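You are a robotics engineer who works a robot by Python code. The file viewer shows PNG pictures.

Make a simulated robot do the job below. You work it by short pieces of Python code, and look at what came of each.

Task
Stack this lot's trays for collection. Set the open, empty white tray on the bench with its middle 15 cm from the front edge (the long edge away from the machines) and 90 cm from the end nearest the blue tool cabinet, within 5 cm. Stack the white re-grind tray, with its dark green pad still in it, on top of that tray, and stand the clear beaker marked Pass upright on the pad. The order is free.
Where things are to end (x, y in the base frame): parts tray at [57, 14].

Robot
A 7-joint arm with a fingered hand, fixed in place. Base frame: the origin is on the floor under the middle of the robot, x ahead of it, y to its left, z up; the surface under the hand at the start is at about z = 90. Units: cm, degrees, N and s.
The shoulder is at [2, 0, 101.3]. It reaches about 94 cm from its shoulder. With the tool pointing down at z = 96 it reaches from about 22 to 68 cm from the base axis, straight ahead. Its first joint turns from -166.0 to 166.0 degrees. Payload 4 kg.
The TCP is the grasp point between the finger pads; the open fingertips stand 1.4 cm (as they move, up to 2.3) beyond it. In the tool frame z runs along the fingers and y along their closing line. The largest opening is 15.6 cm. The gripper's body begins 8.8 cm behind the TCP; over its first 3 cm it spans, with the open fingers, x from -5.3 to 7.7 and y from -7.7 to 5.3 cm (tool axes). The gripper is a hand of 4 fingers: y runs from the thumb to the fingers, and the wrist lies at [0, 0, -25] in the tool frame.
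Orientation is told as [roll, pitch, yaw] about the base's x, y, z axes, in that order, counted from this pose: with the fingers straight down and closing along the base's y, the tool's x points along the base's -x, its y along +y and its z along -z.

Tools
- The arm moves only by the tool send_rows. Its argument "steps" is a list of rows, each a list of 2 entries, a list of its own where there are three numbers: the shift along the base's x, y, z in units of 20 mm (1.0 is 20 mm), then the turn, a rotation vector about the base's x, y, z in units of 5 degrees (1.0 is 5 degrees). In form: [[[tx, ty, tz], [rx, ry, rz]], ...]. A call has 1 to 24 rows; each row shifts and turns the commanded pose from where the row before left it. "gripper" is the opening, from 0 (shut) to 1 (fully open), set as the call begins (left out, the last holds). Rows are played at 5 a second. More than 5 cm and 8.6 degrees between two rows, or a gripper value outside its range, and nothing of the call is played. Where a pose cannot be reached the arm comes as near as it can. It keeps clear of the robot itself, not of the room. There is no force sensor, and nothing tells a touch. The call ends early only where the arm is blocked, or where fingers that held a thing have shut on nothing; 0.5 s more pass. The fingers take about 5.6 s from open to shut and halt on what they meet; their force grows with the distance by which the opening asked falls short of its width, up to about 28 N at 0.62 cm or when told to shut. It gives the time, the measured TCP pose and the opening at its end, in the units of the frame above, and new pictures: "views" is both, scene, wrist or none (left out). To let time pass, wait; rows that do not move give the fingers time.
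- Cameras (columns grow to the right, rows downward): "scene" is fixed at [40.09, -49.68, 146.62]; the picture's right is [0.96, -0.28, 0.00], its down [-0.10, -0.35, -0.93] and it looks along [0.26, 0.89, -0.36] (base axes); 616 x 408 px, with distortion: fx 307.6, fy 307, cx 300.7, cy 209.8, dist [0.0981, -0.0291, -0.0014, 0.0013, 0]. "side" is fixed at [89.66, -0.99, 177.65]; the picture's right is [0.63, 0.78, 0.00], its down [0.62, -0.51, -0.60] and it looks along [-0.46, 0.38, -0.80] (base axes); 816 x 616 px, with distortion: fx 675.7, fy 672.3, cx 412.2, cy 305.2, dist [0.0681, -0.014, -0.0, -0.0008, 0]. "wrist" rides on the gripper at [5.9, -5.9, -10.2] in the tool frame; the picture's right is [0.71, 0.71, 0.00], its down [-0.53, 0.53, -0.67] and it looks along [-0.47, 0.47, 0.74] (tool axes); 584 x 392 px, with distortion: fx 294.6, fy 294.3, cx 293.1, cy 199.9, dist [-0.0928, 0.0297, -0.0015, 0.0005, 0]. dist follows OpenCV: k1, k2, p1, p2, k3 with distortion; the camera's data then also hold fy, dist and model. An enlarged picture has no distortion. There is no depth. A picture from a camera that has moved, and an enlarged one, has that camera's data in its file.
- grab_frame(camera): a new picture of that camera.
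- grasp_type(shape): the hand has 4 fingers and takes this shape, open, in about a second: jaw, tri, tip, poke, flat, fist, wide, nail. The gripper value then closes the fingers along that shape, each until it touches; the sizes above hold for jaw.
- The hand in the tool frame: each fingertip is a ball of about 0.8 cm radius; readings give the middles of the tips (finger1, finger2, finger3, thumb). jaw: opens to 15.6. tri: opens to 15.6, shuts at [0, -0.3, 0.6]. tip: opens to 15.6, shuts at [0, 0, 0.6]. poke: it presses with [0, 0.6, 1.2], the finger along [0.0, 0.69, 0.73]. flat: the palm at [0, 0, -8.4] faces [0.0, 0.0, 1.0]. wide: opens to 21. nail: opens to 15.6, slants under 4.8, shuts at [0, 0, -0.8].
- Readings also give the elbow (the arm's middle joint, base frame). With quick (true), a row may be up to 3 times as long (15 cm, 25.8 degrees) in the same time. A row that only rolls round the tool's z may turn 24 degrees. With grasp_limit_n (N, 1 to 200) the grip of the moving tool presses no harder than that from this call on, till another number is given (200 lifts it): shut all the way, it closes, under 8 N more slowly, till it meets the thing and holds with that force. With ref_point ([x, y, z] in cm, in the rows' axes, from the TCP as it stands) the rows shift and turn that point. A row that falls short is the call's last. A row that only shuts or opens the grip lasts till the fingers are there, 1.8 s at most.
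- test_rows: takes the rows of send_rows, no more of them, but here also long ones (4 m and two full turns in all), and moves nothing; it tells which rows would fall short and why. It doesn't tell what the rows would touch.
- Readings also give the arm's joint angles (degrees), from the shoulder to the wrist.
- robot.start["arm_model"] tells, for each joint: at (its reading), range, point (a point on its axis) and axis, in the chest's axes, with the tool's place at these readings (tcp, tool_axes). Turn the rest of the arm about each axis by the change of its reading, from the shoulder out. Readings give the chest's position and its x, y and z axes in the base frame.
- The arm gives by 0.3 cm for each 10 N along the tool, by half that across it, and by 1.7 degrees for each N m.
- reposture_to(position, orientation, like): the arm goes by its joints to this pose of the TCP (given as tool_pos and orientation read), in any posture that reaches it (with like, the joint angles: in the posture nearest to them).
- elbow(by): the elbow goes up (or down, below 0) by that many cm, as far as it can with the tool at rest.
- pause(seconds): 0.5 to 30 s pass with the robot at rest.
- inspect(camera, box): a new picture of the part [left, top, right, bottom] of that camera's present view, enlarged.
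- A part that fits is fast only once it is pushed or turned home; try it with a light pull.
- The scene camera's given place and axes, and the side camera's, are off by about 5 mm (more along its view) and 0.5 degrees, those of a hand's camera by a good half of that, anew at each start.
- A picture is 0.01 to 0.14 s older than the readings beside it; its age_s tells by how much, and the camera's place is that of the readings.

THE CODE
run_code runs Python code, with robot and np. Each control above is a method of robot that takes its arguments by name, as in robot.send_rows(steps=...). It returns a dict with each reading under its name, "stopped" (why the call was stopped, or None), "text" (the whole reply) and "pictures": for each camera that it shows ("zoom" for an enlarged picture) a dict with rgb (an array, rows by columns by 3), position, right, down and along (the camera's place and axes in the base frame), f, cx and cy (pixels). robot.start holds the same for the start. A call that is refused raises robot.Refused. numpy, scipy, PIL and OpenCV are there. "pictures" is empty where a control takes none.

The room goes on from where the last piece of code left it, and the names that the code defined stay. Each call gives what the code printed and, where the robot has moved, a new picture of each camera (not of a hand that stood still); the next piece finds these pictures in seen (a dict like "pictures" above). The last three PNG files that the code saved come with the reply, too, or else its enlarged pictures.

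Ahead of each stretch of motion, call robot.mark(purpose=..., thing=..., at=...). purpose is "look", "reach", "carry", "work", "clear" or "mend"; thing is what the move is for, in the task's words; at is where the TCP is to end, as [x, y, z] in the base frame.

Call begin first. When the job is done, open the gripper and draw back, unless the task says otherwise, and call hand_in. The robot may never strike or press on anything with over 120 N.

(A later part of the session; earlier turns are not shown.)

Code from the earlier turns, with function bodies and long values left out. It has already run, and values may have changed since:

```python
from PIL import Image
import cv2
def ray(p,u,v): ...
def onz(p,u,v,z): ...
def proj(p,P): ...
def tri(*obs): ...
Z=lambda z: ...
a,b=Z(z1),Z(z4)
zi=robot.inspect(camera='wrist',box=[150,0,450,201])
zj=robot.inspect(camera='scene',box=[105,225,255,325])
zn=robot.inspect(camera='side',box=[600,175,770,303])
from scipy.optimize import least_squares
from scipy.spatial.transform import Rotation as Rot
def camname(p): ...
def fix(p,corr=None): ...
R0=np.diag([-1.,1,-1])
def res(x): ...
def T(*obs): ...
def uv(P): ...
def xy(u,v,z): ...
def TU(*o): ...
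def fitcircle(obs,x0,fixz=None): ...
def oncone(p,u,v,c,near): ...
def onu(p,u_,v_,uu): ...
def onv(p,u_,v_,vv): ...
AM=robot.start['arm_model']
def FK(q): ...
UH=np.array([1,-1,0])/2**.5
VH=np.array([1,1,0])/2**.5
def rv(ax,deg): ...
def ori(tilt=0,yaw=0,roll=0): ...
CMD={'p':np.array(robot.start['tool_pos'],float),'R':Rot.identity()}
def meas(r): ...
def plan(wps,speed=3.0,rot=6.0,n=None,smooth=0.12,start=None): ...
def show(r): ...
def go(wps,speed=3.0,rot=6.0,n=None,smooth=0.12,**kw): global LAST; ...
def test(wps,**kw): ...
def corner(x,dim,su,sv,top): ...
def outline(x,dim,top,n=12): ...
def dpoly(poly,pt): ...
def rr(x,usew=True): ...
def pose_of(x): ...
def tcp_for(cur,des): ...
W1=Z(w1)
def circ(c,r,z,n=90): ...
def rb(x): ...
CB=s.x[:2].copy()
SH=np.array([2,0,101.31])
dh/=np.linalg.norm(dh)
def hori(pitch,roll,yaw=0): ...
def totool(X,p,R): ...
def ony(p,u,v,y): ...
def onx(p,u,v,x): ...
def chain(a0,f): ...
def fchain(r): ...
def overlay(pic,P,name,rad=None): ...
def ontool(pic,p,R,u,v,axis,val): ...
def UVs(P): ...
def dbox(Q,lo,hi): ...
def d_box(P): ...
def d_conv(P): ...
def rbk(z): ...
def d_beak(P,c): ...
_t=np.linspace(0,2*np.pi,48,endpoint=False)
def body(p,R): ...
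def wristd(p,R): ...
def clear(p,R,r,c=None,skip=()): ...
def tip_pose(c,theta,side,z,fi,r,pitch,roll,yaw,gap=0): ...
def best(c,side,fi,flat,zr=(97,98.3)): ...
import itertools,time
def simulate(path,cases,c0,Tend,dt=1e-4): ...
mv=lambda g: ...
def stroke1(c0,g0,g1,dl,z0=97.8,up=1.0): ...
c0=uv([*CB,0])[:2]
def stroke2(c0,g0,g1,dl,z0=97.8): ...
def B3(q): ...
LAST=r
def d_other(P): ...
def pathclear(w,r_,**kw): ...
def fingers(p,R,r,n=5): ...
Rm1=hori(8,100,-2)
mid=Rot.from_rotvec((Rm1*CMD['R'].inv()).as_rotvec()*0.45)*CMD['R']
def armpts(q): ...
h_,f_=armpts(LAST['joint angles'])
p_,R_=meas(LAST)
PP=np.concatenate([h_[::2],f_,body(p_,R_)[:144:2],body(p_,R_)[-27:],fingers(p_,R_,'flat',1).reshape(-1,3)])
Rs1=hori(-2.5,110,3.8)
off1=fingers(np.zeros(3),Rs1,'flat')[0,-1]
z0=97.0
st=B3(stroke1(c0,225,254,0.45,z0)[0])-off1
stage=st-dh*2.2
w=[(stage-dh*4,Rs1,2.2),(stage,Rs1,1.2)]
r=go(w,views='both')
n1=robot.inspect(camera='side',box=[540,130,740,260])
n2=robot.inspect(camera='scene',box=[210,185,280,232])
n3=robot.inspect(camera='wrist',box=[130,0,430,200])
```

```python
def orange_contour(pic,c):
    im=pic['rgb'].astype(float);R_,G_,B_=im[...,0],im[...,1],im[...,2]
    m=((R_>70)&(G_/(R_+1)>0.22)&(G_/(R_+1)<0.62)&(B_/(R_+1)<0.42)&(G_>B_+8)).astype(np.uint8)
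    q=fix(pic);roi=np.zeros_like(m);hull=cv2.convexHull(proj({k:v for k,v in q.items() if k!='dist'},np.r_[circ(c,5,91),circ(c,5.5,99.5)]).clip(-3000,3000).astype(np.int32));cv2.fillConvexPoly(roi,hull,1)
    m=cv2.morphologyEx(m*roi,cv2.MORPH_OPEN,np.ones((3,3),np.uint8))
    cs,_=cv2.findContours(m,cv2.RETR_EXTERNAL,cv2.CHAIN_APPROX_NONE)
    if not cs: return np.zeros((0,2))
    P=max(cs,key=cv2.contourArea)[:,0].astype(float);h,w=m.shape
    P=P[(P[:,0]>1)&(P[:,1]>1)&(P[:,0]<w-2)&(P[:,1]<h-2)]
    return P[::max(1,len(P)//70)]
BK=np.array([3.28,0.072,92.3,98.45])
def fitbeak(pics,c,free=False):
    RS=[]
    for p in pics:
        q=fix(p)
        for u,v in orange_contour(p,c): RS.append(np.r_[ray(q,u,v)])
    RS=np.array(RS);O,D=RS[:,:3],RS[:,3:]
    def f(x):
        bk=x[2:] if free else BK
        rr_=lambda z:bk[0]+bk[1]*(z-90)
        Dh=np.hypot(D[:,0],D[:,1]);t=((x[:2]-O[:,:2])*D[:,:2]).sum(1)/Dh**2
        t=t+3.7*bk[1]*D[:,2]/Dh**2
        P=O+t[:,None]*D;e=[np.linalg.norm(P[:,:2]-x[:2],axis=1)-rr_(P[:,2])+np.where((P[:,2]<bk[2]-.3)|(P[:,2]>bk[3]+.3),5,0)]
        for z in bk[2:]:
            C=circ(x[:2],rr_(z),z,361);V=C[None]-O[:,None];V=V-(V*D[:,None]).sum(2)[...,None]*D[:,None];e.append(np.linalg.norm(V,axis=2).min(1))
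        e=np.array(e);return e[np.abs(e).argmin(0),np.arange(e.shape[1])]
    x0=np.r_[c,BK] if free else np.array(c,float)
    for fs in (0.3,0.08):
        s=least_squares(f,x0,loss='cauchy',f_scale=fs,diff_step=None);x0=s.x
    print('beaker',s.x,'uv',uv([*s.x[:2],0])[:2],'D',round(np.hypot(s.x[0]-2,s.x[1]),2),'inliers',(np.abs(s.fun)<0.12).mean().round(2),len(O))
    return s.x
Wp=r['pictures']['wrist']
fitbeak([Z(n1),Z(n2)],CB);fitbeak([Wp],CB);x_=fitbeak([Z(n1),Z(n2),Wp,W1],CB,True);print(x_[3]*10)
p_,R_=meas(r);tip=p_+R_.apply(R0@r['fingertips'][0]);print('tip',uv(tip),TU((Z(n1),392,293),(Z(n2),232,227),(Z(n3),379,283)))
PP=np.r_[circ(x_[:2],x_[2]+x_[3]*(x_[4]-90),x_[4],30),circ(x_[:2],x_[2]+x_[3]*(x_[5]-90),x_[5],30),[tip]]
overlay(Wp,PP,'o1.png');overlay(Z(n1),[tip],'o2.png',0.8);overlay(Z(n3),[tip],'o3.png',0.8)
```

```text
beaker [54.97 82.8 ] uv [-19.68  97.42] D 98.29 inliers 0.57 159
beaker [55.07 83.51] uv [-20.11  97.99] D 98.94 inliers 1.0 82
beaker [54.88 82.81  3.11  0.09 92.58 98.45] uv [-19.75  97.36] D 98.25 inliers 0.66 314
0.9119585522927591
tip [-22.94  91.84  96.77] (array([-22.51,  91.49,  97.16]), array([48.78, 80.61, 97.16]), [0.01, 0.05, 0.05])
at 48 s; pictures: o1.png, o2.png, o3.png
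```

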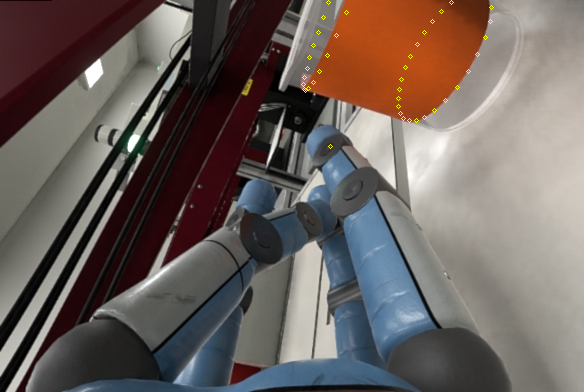

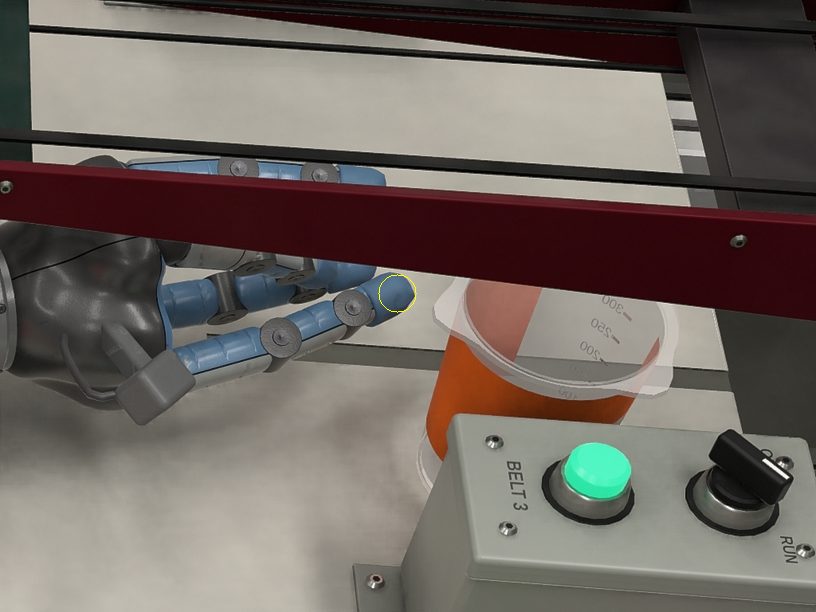

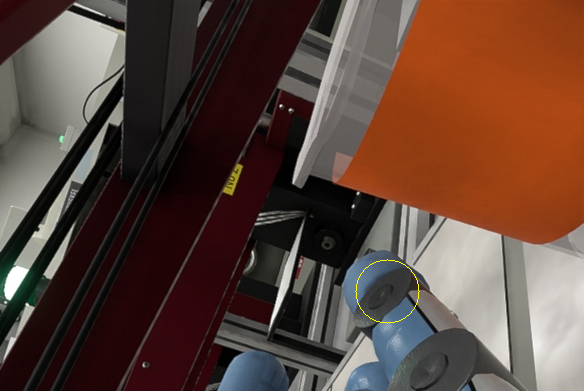

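```python
BK=np.array([3.15,0.086,92.5,98.45])
def rbk(z): return 3.15+0.086*(z-90)
c0=np.array([-19.73,97.42]);CB=xy(*c0,0)[:2]
def clipreach(p,R,mx=69.34):
    w=p+R.apply(R0@[0,0,-25.03])-SH;d=np.linalg.norm(w)
    return p-w/d*max(0,d-mx)
def rows_of(poses):
    rows=[];p,R=CMD['p'],CMD['R']
    for q,Rq in poses:
        rows.append([list(map(float,(q-p)/2)),list(map(float,np.degrees((Rq*R.inv()).as_rotvec())/5))]);p,R=q,Rq
    return rows
def play(poses,**kw):
    global LAST
    r=robot.send_rows(steps=rows_of(poses),**kw);LAST=r
    if r['stopped']: print(r['text']);CMD['p'],CMD['R']=meas(r)
    else: CMD['p'],CMD['R']=poses[-1]
    show(r);return r
S1=stroke1(c0,224.5,254,0.55,96.9,0.95)
poses=[(clipreach(B3(q)-off1,Rs1),Rs1) for q in S1]
pre=[(CMD['p']+(poses[0][0]-CMD['p'])*f,Rs1) for f in (0.25,0.55,0.8,0.94)]
poses=pre+poses
print([round(wristd(*p),2) for p in poses]);t_=robot.test_rows(steps=rows_of(poses));print(t_['text'])
robot.mark(purpose='work',thing='clear beaker marked Pass',at=list(map(float,poses[-1][0])))
def looks():
    global n1,n2
    n1=robot.inspect(camera='side',box=[540,130,740,260]);n2=robot.inspect(camera='scene',box=[210,185,280,232])
if 'every row' in t_['text']:
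    r=play(poses,views='both');looks()
    CB1=fitbeak([Z(n1),Z(n2),r['pictures']['wrist']],xy(*(c0+[1.6,-1]),0)[:2])
```

```text
[np.float64(67.72), np.float64(68.36), np.float64(68.9), np.float64(69.2), np.float64(69.33), np.float64(69.34), np.float64(69.33), np.float64(68.82), np.float64(68.34), np.float64(67.89), np.float64(67.49), np.float64(67.12), np.float64(66.8), np.float64(66.11)]
every row is in reach
fingertips at the last pose, as now bent (base frame): [[50.9, 78.6, 96.8], [48.3, 80.2, 95.4], [47.6, 80.4, 98.6], [47.6, 78.1, 95.8]]
t 51.3 pos [48.55 78.13 97.91] uv [-20.92  89.58  97.91] ori [-93.0, -24.8, 152.5] w 0.0 stopped None
  err [-0.21  0.14  0.05] [ 0.11 -0.26  0.  ] q [-33.3, 90.4, 81.4, 47.9, -19.3, -21.8, 140.3] elbow [27.24, 21.52, 100.57]
  tips [[2.18, 0.41, 1.47], [-0.12, 2.88, 1.48], [-2.18, 0.31, 1.55], [0.07, 2.31, -0.59]]
beaker [55.27 82.73] uv [-19.41  97.58] D 98.39 inliers 0.57 228
at 51 s; pictures: scene, wrist, side, 126_zoom.png, 127_zoom.png
```

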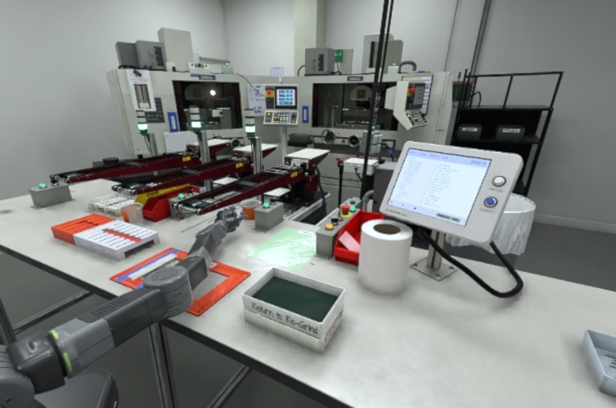

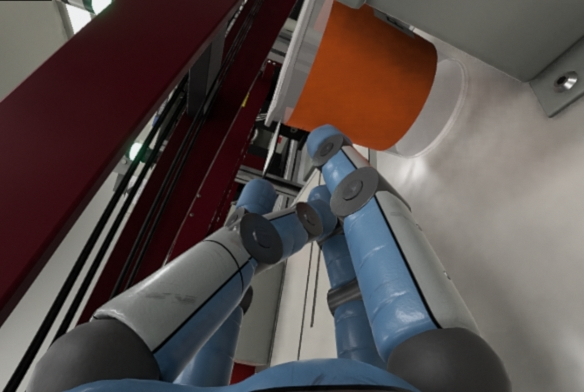

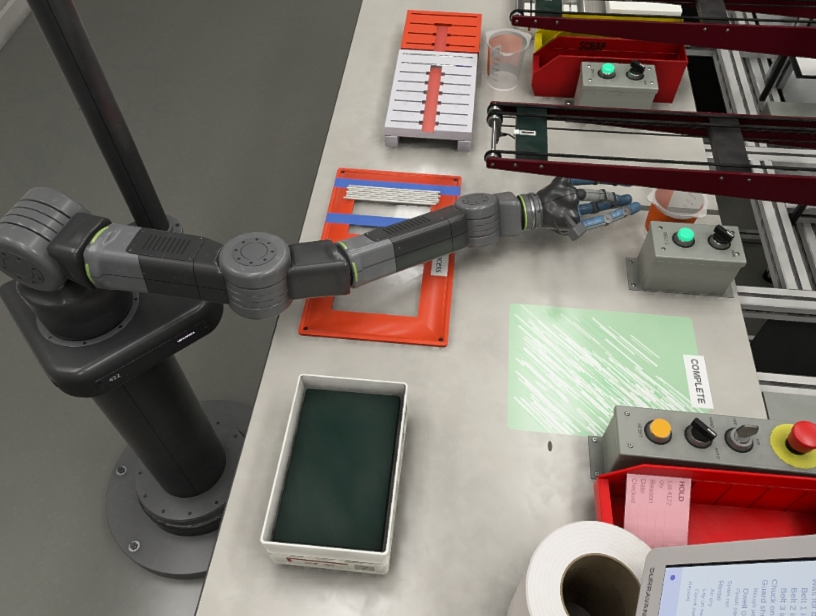

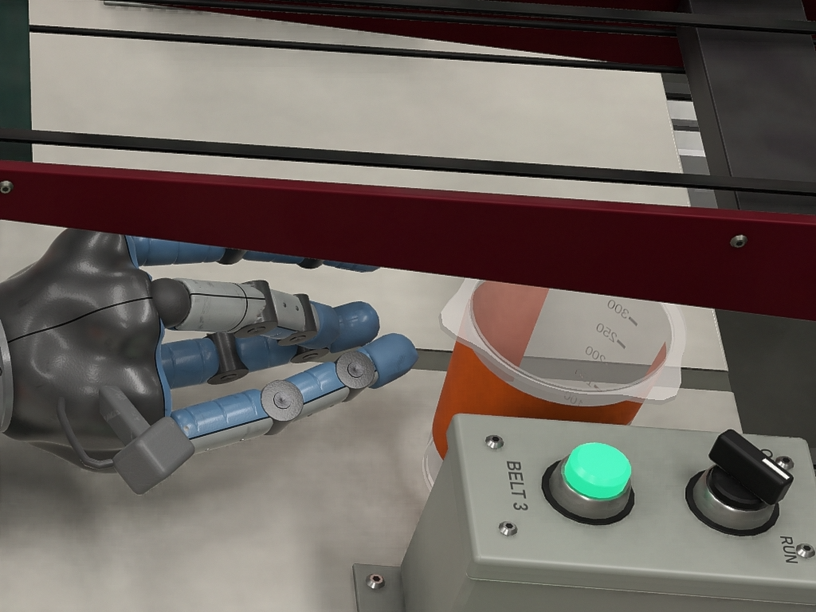

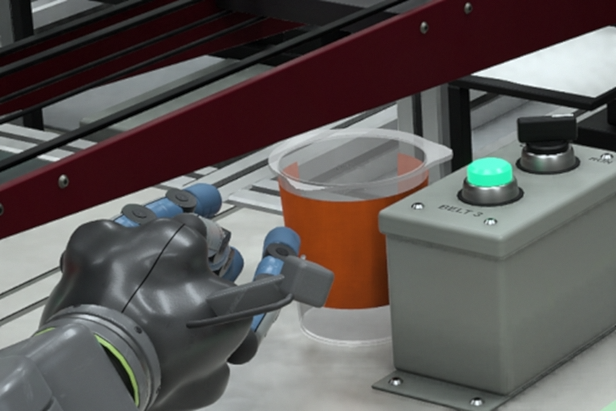

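```python
N1=Z(n1)
bef=[uv(onz(fix(N1),*q,99.4))[:2] for q in [(434,312),(670,392)]];aft=[uv(onz(fix(N1),*q,99.4))[:2] for q in [(441,318),(679,395)]]
print(np.array(aft)-np.array(bef))
zn2=robot.inspect(camera='side',box=[600,175,770,303])
Image.fromarray(np.concatenate([Z(zn)['rgb'][40:250,190:560],Z(zn2)['rgb'][40:250,190:560]],0)).resize((740,840),Image.LANCZOS).save('cmp.png')
cases=list(itertools.product((0.15,0.25,0.3,0.35,0.4,0.5),(0.3,0.6,1.0),(-0.2,)))
print(simulate(S1,cases,c0,2.2,2e-4))
```

```text
[[0.31 0.24]
 [0.13 0.32]]
Traceback (most recent call last):
  File "code53", line 8, in <module>
    print(simulate(S1,cases,c0,2.2,2e-4))
          ~~~~~~~~^^^^^^^^^^^^^^^^^^^^^^
  File "code44", line 4, in simulate
    N=len(cases);cs=np.array(cases);mub,muf,mux,err=cs.T
                                    ^^^^^^^^^^^^^^^
ValueError: not enough values to unpack (expected 4, got 3)
at 51 s; pictures: cmp.png
```

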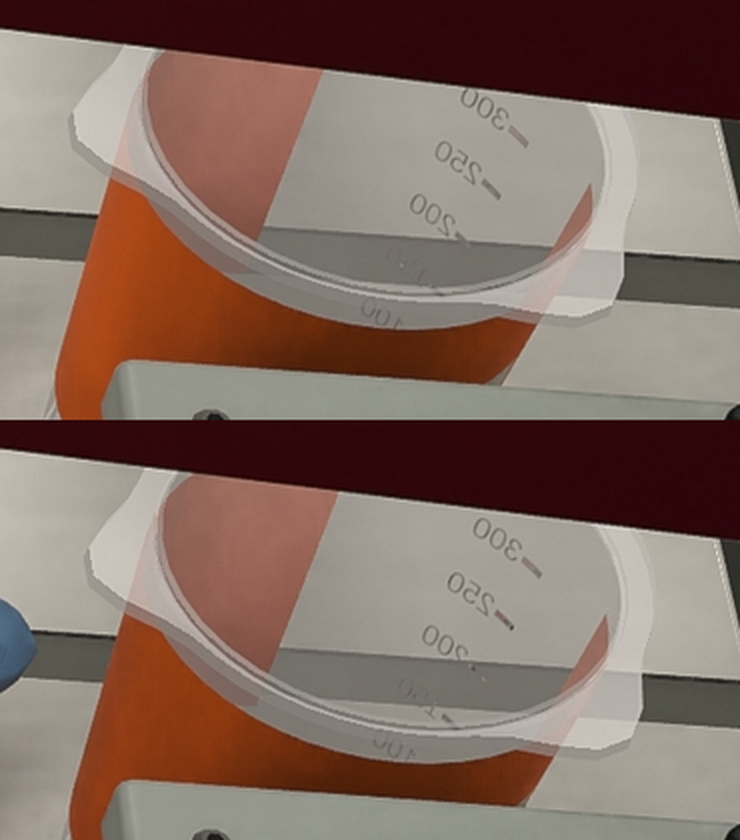

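```python
cases=list(itertools.product((0.15,0.25,0.3,0.35,0.4,0.5),(0.3,0.6,1.0),(0.3,),(-0.2,)))
print(simulate(S1,cases,c0,2.2,2e-4))
```

```text
[[ 0.15  0.3   0.3  -0.2   0.37  0.26  2.08  0.12]
 [ 0.15  0.6   0.3  -0.2   0.39  0.24  2.73  0.2 ]
 [ 0.15  1.    0.3  -0.2   0.41  0.23  2.99  0.29]
 [ 0.25  0.3   0.3  -0.2   0.37  0.23  2.43  0.25]
 [ 0.25  0.6   0.3  -0.2   0.39  0.21  2.84  0.35]
 [ 0.25  1.    0.3  -0.2   0.4   0.2   2.93  0.56]
 [ 0.3   0.3   0.3  -0.2   0.38  0.22  2.65  0.36]
 [ 0.3   0.6   0.3  -0.2   0.41  0.21  2.9   0.67]
 [ 0.3   1.    0.3  -0.2   1.12 -0.33 20.08  2.64]
 [ 0.35  0.3   0.3  -0.2   0.41  0.18  3.34  0.83]
 [ 0.35  0.6   0.3  -0.2   1.16 -0.35 20.84  2.68]
 [ 0.35  1.    0.3  -0.2   1.63 -0.56 30.24  2.81]
 [ 0.4   0.3   0.3  -0.2   1.17 -0.36 21.32  2.7 ]
 [ 0.4   0.6   0.3  -0.2   1.55 -0.54 28.98  2.84]
 [ 0.4   1.    0.3  -0.2   1.8  -0.67 36.1   2.89]
 [ 0.5   0.3   0.3  -0.2   1.79 -0.71 34.41  2.9 ]
 [ 0.5   0.6   0.3  -0.2   1.81 -0.72 35.47  3.01]
 [ 0.5   1.    0.3  -0.2   1.79 -0.83 34.97  3.02]]
at 51 s; pictures: none, as the robot has not moved
```

```python
n3=robot.inspect(camera='wrist',box=[220,0,440,150])
n4=robot.inspect(camera='scene',box=[232,194,268,218])
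print([uv(onz(fix(Z(zn2)),*q,99.4)) for q in [(235,101),(234,112),(250,80),(272,142)]])
c1=np.array([-19.45,97.66]);CB=xy(*c1,0)[:2]
PP=np.r_[circ(CB,4.35,99.4,60),circ(CB,rbk(98.45),98.45,60)]
overlay(Z(n3),PP,'o1.png');overlay(Z(n4),PP[:60:3],'o2.png');Image.fromarray(np.clip(Z(n3)['rgb']*1.6,0,255).astype(np.uint8)).save('o3.png')
```

```text
[array([-19.3 ,  92.54,  99.4 ]), array([-18.76,  92.45,  99.4 ]), array([-20.38,  93.15,  99.4 ]), array([-17.44,  93.58,  99.4 ])]
at 51 s; pictures: o1.png, o2.png, o3.png
```

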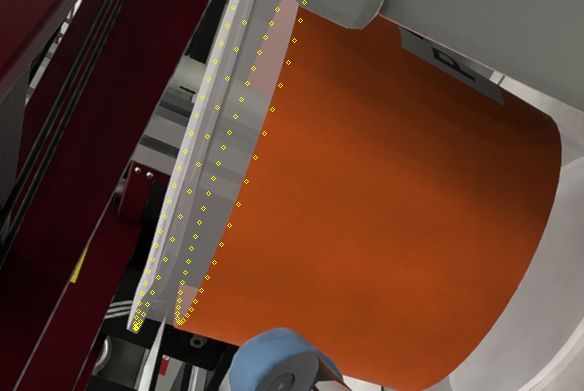

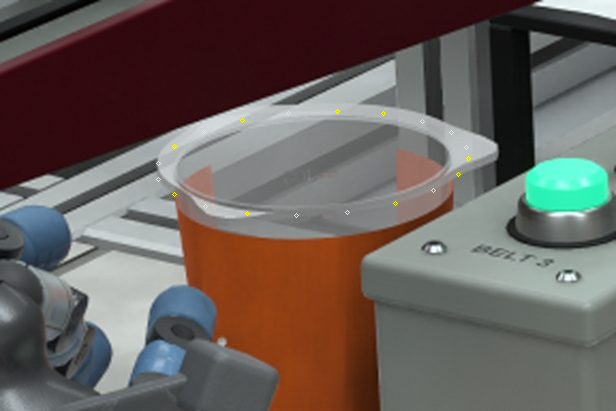

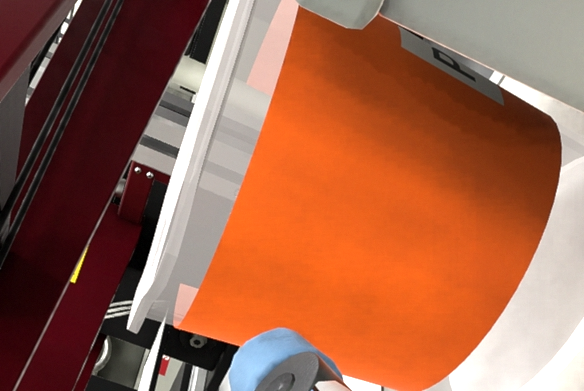

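```python
FLAT=np.array([[2.2,0.41,1.5],[-0.13,2.88,1.5],[-2.2,0.3,1.54],[0.05,2.28,-0.55]])
Rs2=hori(1.0,88,-2);off3=fingers(np.zeros(3),Rs2,'flat')[2,-1]
sp=mv(-85.3)
T2=[np.r_[c1+5.7*sp,97.8],np.r_[c1+4.85*sp,97.8],np.r_[c1+4.8*sp,98.3],np.r_[c1+4.65*sp,98.6],np.r_[c1+4.5*sp,98.85]]
first=B3(T2[0])-off3
rows,out=plan([(first,Rs2)],speed=1.0,rot=5)
poses=out[1:]+[(B3(q)-off3,Rs2) for q in T2[1:]]
for p,R in poses: print(uv(p),{k:round(float(v),2) for k,v in clear(p,R,'flat',CB,(2,)).items()})
print(robot.test_rows(steps=rows_of(poses))['text'])
```

```text
[-20.43  89.7   97.76] {'box': 3.98, 'conv': 1.21, 'bench': 1.59, 'reach': 3.27, 'beak': 1.4}
[-19.93  89.85  97.57] {'box': 3.54, 'conv': 1.33, 'bench': 1.57, 'reach': 3.25, 'beak': 1.36}
[-19.2   90.08  97.28] {'box': 2.91, 'conv': 1.51, 'bench': 1.6, 'reach': 3.21, 'beak': 1.36}
[-18.48  90.3   97.  ] {'box': 2.31, 'conv': 1.7, 'bench': 1.57, 'reach': 3.16, 'beak': 1.44}
[-17.75  90.52  96.71] {'box': 1.69, 'conv': 1.91, 'bench': 1.44, 'reach': 3.11, 'beak': 1.59}
[-17.25  90.68  96.52] {'box': 1.26, 'conv': 2.04, 'bench': 1.32, 'reach': 3.06, 'beak': 1.51}
[-17.01  90.75  96.42] {'box': 1.05, 'conv': 2.12, 'bench': 1.27, 'reach': 3.03, 'beak': 1.44}
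[-17.08  91.6   96.42] {'box': 0.84, 'conv': 2.05, 'bench': 1.27, 'reach': 2.19, 'beak': 0.6}
[-17.08  91.65  96.92] {'box': 0.83, 'conv': 1.54, 'bench': 1.77, 'reach': 2.17, 'beak': 0.5}
[-17.09  91.8   97.22] {'box': 0.8, 'conv': 1.23, 'bench': 2.07, 'reach': 2.04, 'beak': 0.33}
[-17.11  91.95  97.47] {'box': 0.74, 'conv': 0.97, 'bench': 2.32, 'reach': 1.9, 'beak': 0.16}
every row is in reach
fingertips at the last pose, as now bent (base frame): [[54.6, 77.8, 95.7], [51.9, 79.7, 95.6], [52.3, 79.4, 98.9], [51.1, 77.7, 96.0]]
at 51 s; pictures: scene, wrist, side
```

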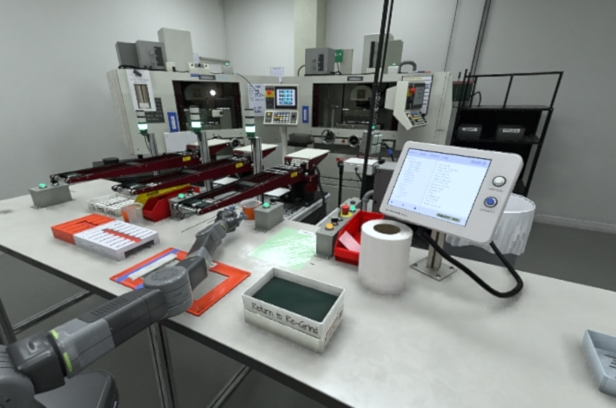

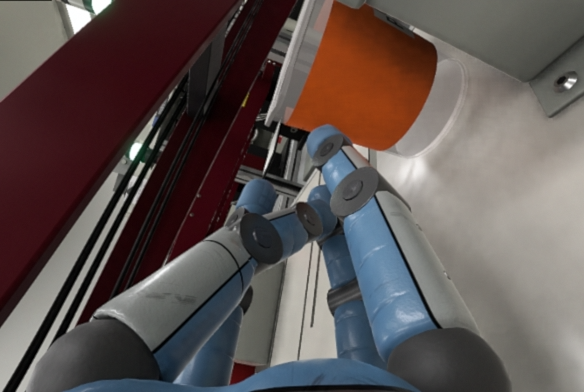

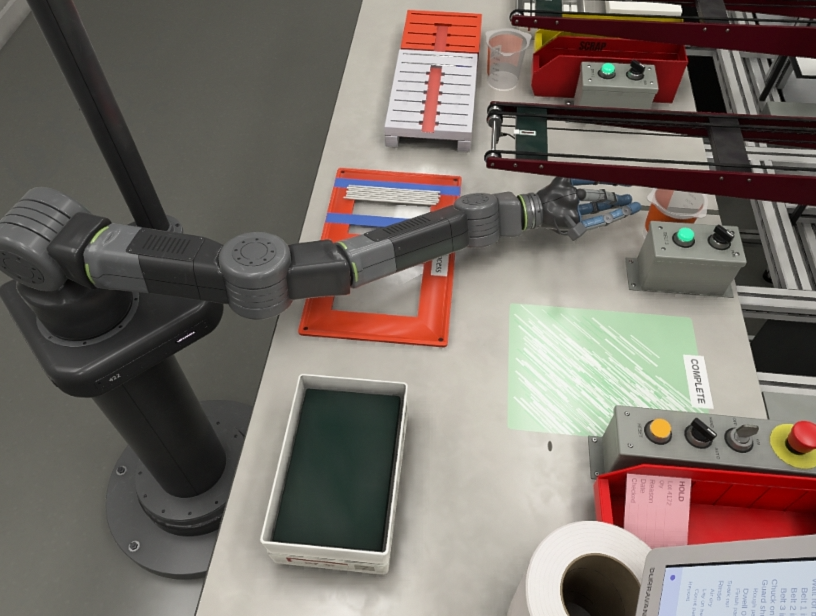

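```python
T2=[np.r_[c1+5.7*sp,97.8],np.r_[c1+5.1*sp,97.8],np.r_[c1+4.8*sp,97.95],np.r_[c1+4.78*sp,98.3],np.r_[c1+4.74*sp,98.6],np.r_[c1+4.7*sp,98.85]]
poses=out[1:]+[(B3(q)-off3,Rs2) for q in T2[1:]]
robot.mark(purpose='work',thing='clear beaker marked Pass',at=list(map(float,poses[-1][0])))
r=play(poses,views='both');looks()
n3=robot.inspect(camera='wrist',box=[170,50,470,250])
p_,R_=meas(r);print('tip3',uv(p_+R_.apply(R0@r['fingertips'][2])))
```

```text
t 54.3 pos [52.84 77.03 97.59] uv [-17.1   91.83  97.59] ori [-88.6, -47.0, 144.5] w 0.0 stopped None
  err [0.05 0.07 0.12] [ 0.04 -0.02  0.1 ] q [-35.6, 91.8, 86.7, 40.6, -4.9, -21.0, 144.1] elbow [26.15, 22.07, 100.04]
  tips [[2.18, 0.41, 1.47], [-0.12, 2.88, 1.48], [-2.18, 0.31, 1.55], [0.07, 2.31, -0.59]]
tip3 [-19.08  93.07  98.95]
at 54 s; pictures: scene, wrist, side, 135_zoom.png, 136_zoom.png, 137_zoom.png
```

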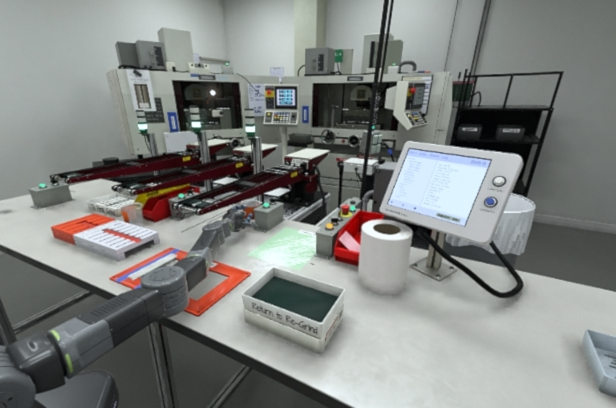

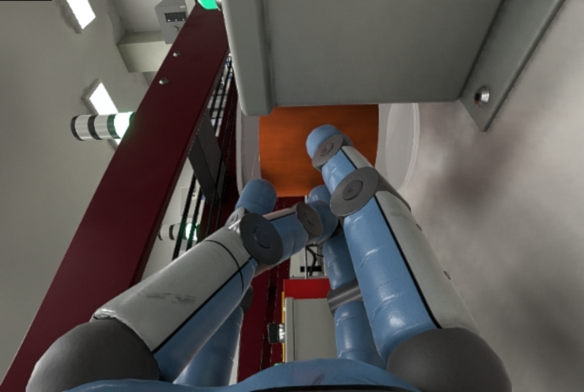

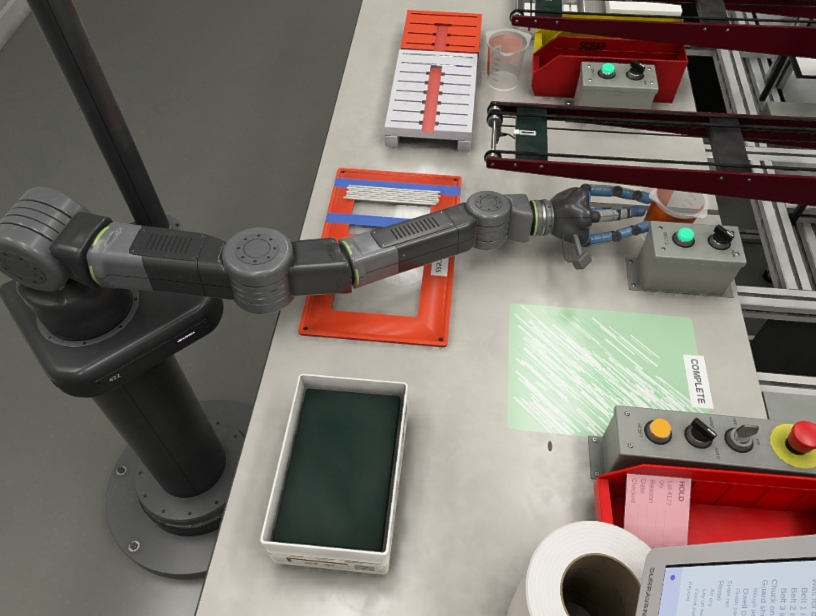

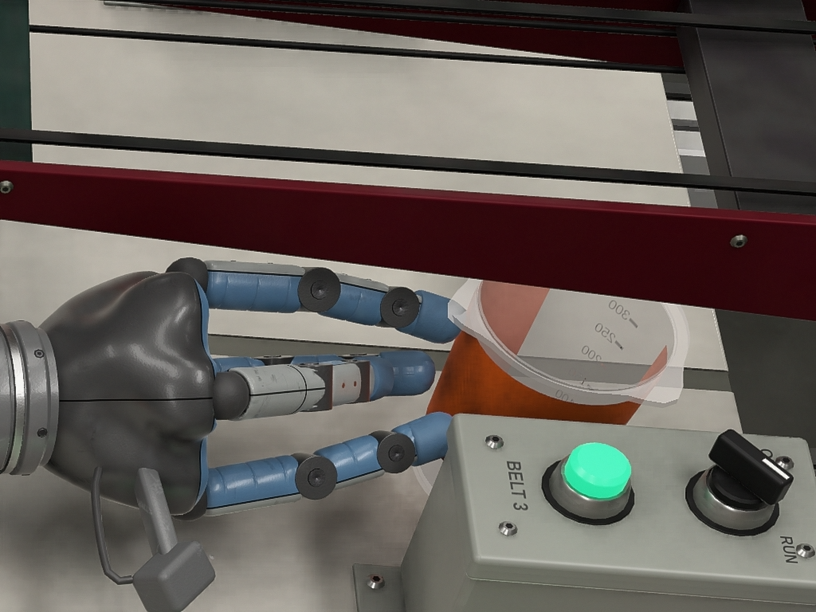

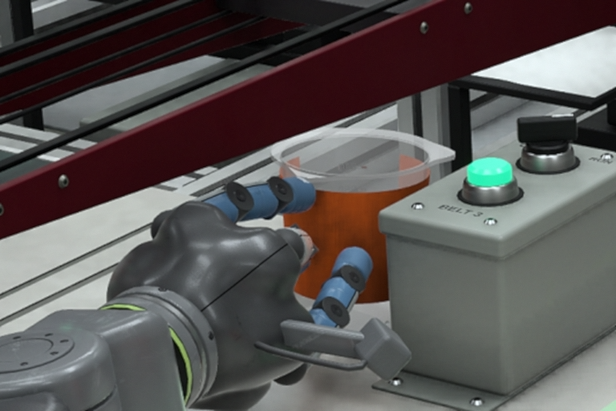

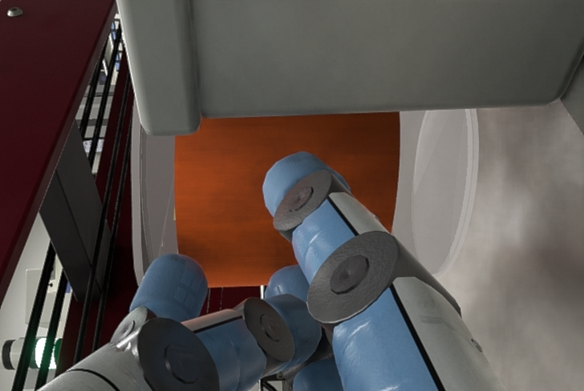

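```python
robot.mark(purpose='work',thing='clear beaker marked Pass',at=list(map(float,CMD['p']-VH*3)))
r=go([(CMD['p']-VH*3+[0,0,0.05],Rs2)],n=9,views='both');looks()
n3=robot.inspect(camera='wrist',box=[170,50,470,250])
p_,R_=meas(r);print('tip3',uv(p_+R_.apply(R0@r['fingertips'][2])))
```

```text
t 56.6 pos [50.56 75.01 97.61] uv [-17.29  88.79  97.61] ori [-88.6, -46.9, 144.4] w 0.0 stopped None
  err [-0.11  0.17  0.09] [-0.02 -0.1  -0.  ] q [-28.0, 91.3, 86.3, 56.2, -3.8, -28.9, 143.0] elbow [29.01, 18.44, 100.1]
  tips [[2.18, 0.41, 1.47], [-0.12, 2.88, 1.48], [-2.18, 0.31, 1.55], [0.07, 2.31, -0.59]]
tip3 [-19.26  90.03  98.96]
at 57 s; pictures: scene, wrist, side, 140_zoom.png, 141_zoom.png, 142_zoom.png
```

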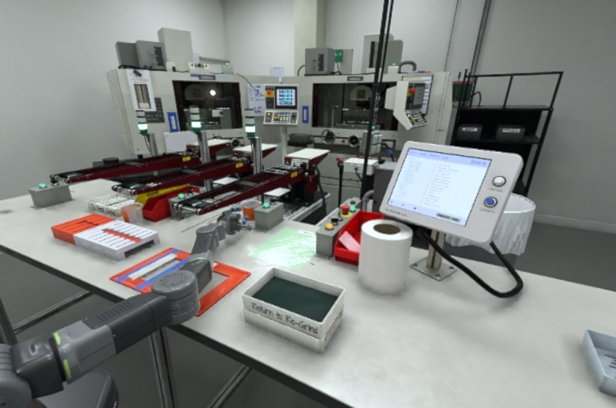

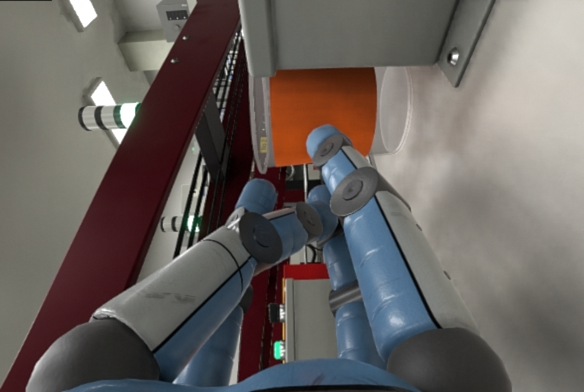

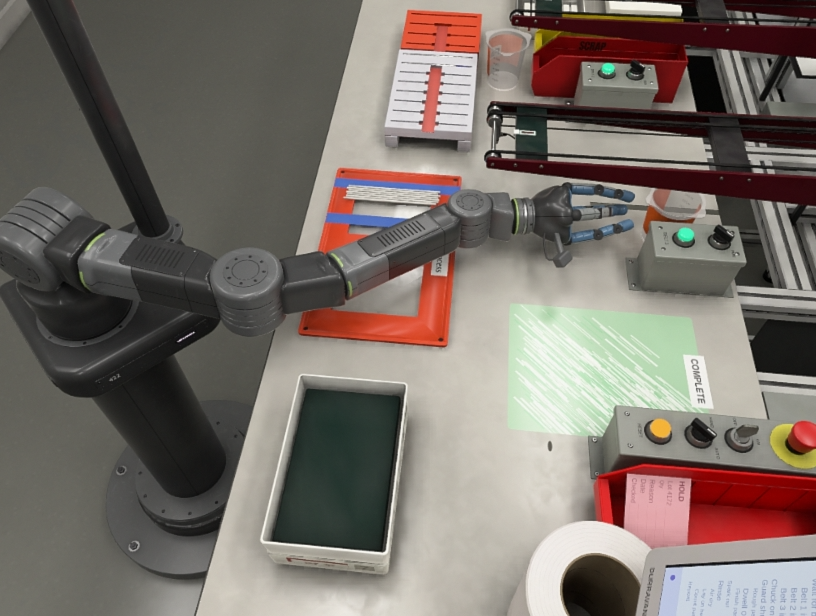

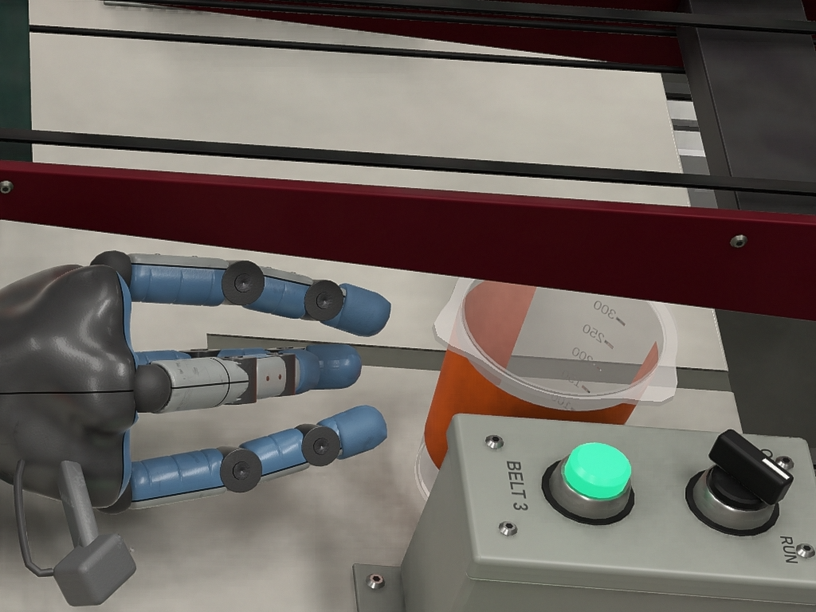

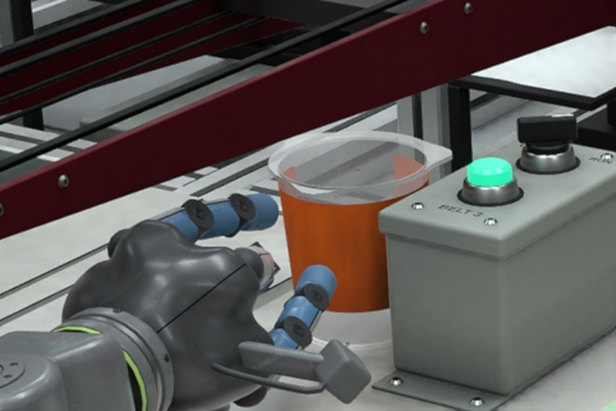

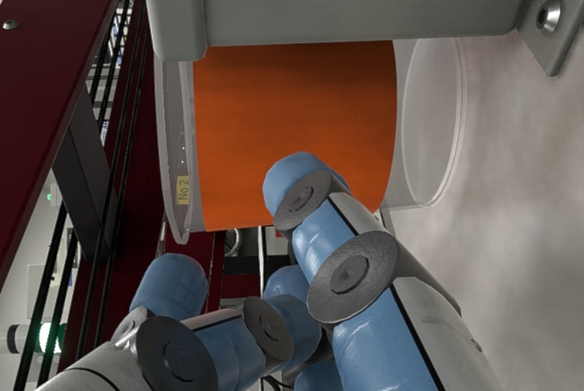

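```python
import os,glob
print(sorted(glob.glob('13*'))+sorted(glob.glob('14*')))
im=Image.open('137_zoom.png');print(im.info)
def crop(f,box,k=4):
    im=Image.open(f).convert('RGB').crop(box);return np.array(im.resize((im.width*k,im.height*k),Image.LANCZOS))
Image.fromarray(np.concatenate([crop(f,(390,265,700,415),3) for f in('126_zoom.png','135_zoom.png','140_zoom.png')],0)).save('cmp.png')
Image.fromarray(np.concatenate([crop(f,(240,115,470,230),4) for f in('127_zoom.png','136_zoom.png','141_zoom.png')],0)).save('cmp2.png')
Image.fromarray(np.clip(crop('137_zoom.png',(100,180,260,340),5)*1.8,0,255).astype(np.uint8)).save('cmp3.png')
CB=fitbeak([Z(n1),Z(n2),Z(n3)],CB)
```

```text
[]
Traceback (most recent call last):
  File "code59", line 4, in <module>
    im=Image.open('137_zoom.png');print(im.info)
FileNotFoundError: [Errno 2] No such file or directory: '137_zoom.png'
at 57 s; pictures: none, as the robot has not moved
```

```python
print(os.getcwd(),os.listdir('.'))
```

```text
/workdir/runs/start0 ['o3.png', 'now.json', '.link', 'cmp.png', '.new', '.mark', '.shown', 'o1.png', 'lab.png', 'printed.txt', 'o2.png', 'pics', 'lab0.png']
at 57 s; pictures: none, as the robot has not moved
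```

```python
print(sorted(os.listdir('pics'))[-24:])
def crop(f,box,k=4):
    im=Image.open('pics/'+f).convert('RGB').crop(box);return np.array(im.resize((im.width*k,im.height*k),Image.LANCZOS))
Image.fromarray(np.concatenate([crop(f,(390,265,700,415),3) for f in('126_zoom.png','135_zoom.png','140_zoom.png')],0)).save('cmp.png')
Image.fromarray(np.concatenate([crop(f,(240,115,470,230),4) for f in('127_zoom.png','136_zoom.png','141_zoom.png')],0)).save('cmp2.png')
Image.fromarray(np.clip(crop('137_zoom.png',(100,180,260,340),5)*1.8,0,255).astype(np.uint8)).save('cmp3.png')
CB=fitbeak([Z(n1),Z(n2),Z(n3)],CB)
```

```text
['137_zoom.json', '137_zoom.png', '138_scene.json', '138_scene.png', '138_side.json', '138_side.png', '138_wrist.json', '138_wrist.png', '139_scene.json', '139_scene.png', '139_wrist.json', '139_wrist.png', '140_zoom.json', '140_zoom.png', '141_zoom.json', '141_zoom.png', '142_zoom.json', '142_zoom.png', '143_scene.json', '143_scene.png', '143_side.json', '143_side.png', '143_wrist.json', '143_wrist.png']
beaker [55.23 82.23] uv [-19.09  97.2 ] D 97.96 inliers 0.59 232
at 57 s; pictures: cmp.png, cmp2.png, cmp3.png
```

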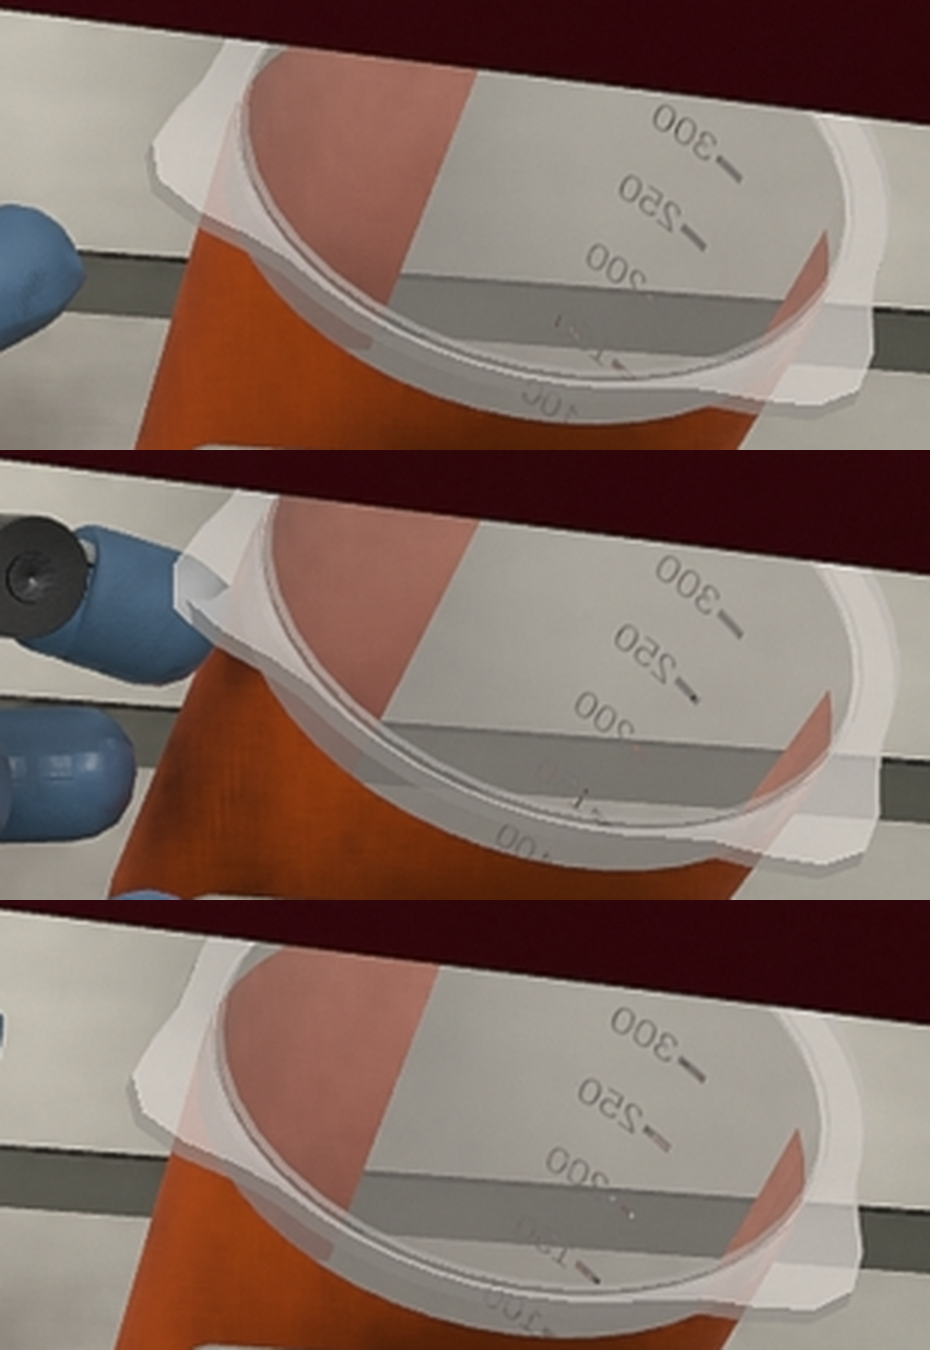

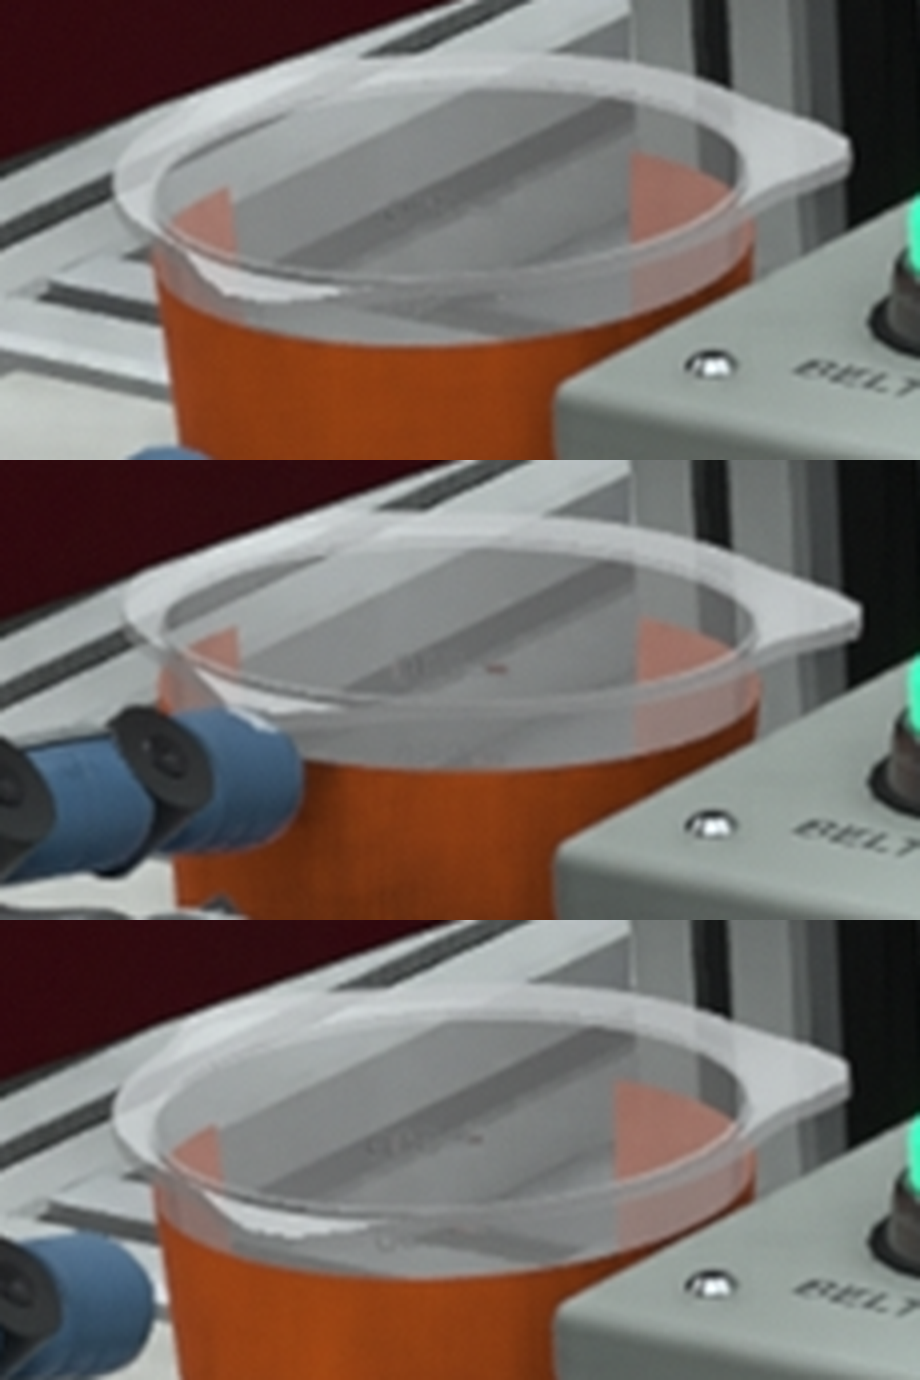

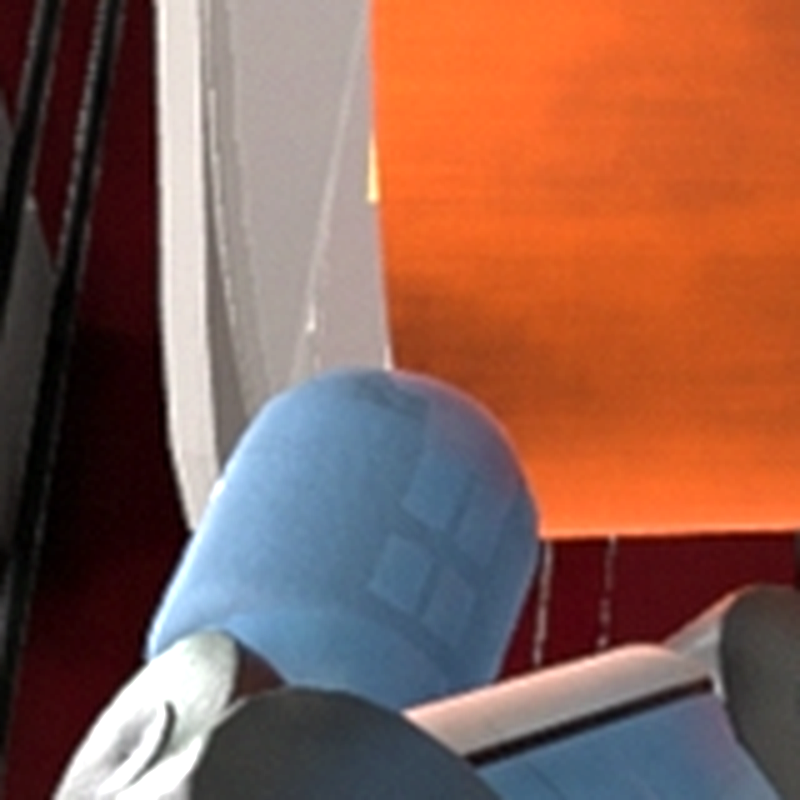

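```python
import json
def loadpic(n):
    j=json.load(open(f'pics/{n}.json'));j={k:(np.array(v) if isinstance(v,list) else v) for k,v in j.items()};j['rgb']=np.array(Image.open(f'pics/{n}.png').convert('RGB'));return j
def fitpose(pics,c):
    RS=np.array([np.r_[ray(fix(p),u,v)] for p in pics for u,v in orange_contour(p,c)])
    def f(x):
        Rm=Rot.from_rotvec(np.radians(x[2]*UH+x[3]*VH)).inv()
        O=Rm.apply(RS[:,:3]-np.r_[x[:2],90+x[4]]);D=Rm.apply(RS[:,3:])
        Dh=np.hypot(D[:,0],D[:,1]);t=-(O[:,:2]*D[:,:2]).sum(1)/Dh**2+3.7*BK[1]*D[:,2]/Dh**2
        P=O+t[:,None]*D;e=[np.linalg.norm(P[:,:2],axis=1)-rbk(P[:,2]+90)+np.where((P[:,2]<2.2)|(P[:,2]>8.75),5,0)]
        for z in BK[2:]:
            C=circ([0,0],rbk(z),z-90,361);V=C[None]-O[:,None];V=V-(V*D[:,None]).sum(2)[...,None]*D[:,None];e.append(np.linalg.norm(V,axis=2).min(1))
        e=np.array(e);return np.r_[e[np.abs(e).argmin(0),np.arange(e.shape[1])],[(x[4]-3.15*np.radians(np.hypot(x[2],x[3])))]*10]
    best_=None
    for t0 in (-0.1,-4):
        x0=np.r_[c,t0,0.1,0.1]
        for fs in (0.3,0.08):
            s=least_squares(f,x0,loss='cauchy',f_scale=fs);x0=s.x
        if best_ is None or s.cost<best_.cost: best_=s
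    s=best_;print(uv([*s.x[:2],0])[:2],s.x[2:],(np.abs(s.fun)<0.12).mean().round(2));return s.x
raised=[loadpic(f'{k}_zoom') for k in (135,136,137)]
fitpose([loadpic('126_zoom'),loadpic('127_zoom')],CB);xr=fitpose(raised,CB);fitpose([Z(n1),Z(n2),Z(n3)],CB)
Rm=Rot.from_rotvec(np.radians(xr[2]*UH+xr[3]*VH)).inv()
print('ball in beaker frame',uv(Rm.apply(xy(-19.08,93.07,98.95)-np.r_[xr[:2],90+xr[4]])))
for nm,ps,k in (('before',[loadpic('126_zoom'),loadpic('127_zoom')],0),('raised',raised,1),('after',[Z(n1),Z(n2)],2)):
    sd=[[(153,143),(158,168),(857,393)],[(175,568),(176,595),(862,850)],[(133,1075),(137,1098),(850,1295)]][k]
    sc=[[(225,292),(258,297),(851,150)],[(232,706),(265,712),(861,612)],[(236,1226),(270,1232),(849,1070)]][k]
    print(nm,[TU((ps[0],390+a_[0]/3,265+(a_[1]-450*k)/3),(ps[1],240+b_[0]/4,115+(b_[1]-460*k)/4))[0] for a_,b_ in zip(sd,sc)])
overlay(raised[0],[xy(-19.08,93.07,98.95)],'o1.png',0.8);overlay(raised[1],[xy(-19.08,93.07,98.95)],'o2.png',0.8);overlay(raised[2],[xy(-19.08,93.07,98.95)],'o3.png',0.8)
```

```text
[-17.67  97.3 ] [ 0.79 -6.48  0.33] 0.47
[-19.28  96.9 ] [-4.78  0.11  0.28] 0.44
[-19.13  97.16] [-0.35  0.41  0.01] 0.6
ball in beaker frame [ 0.18 -4.54  8.32]
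before [array([-18.99,  92.44,  99.58]), array([-18.48,  92.45,  99.61]), array([-15.44, 100.96,  99.44])]
raised [array([-18.89,  92.55, 100.17]), array([-18.34,  92.5 , 100.21]), array([-15.32, 101.01,  99.42])]
after [array([-18.51,  92.14,  99.53]), array([-18.  ,  92.14,  99.57]), array([-15.38, 100.84,  99.48])]
at 57 s; pictures: o1.png, o2.png, o3.png
```

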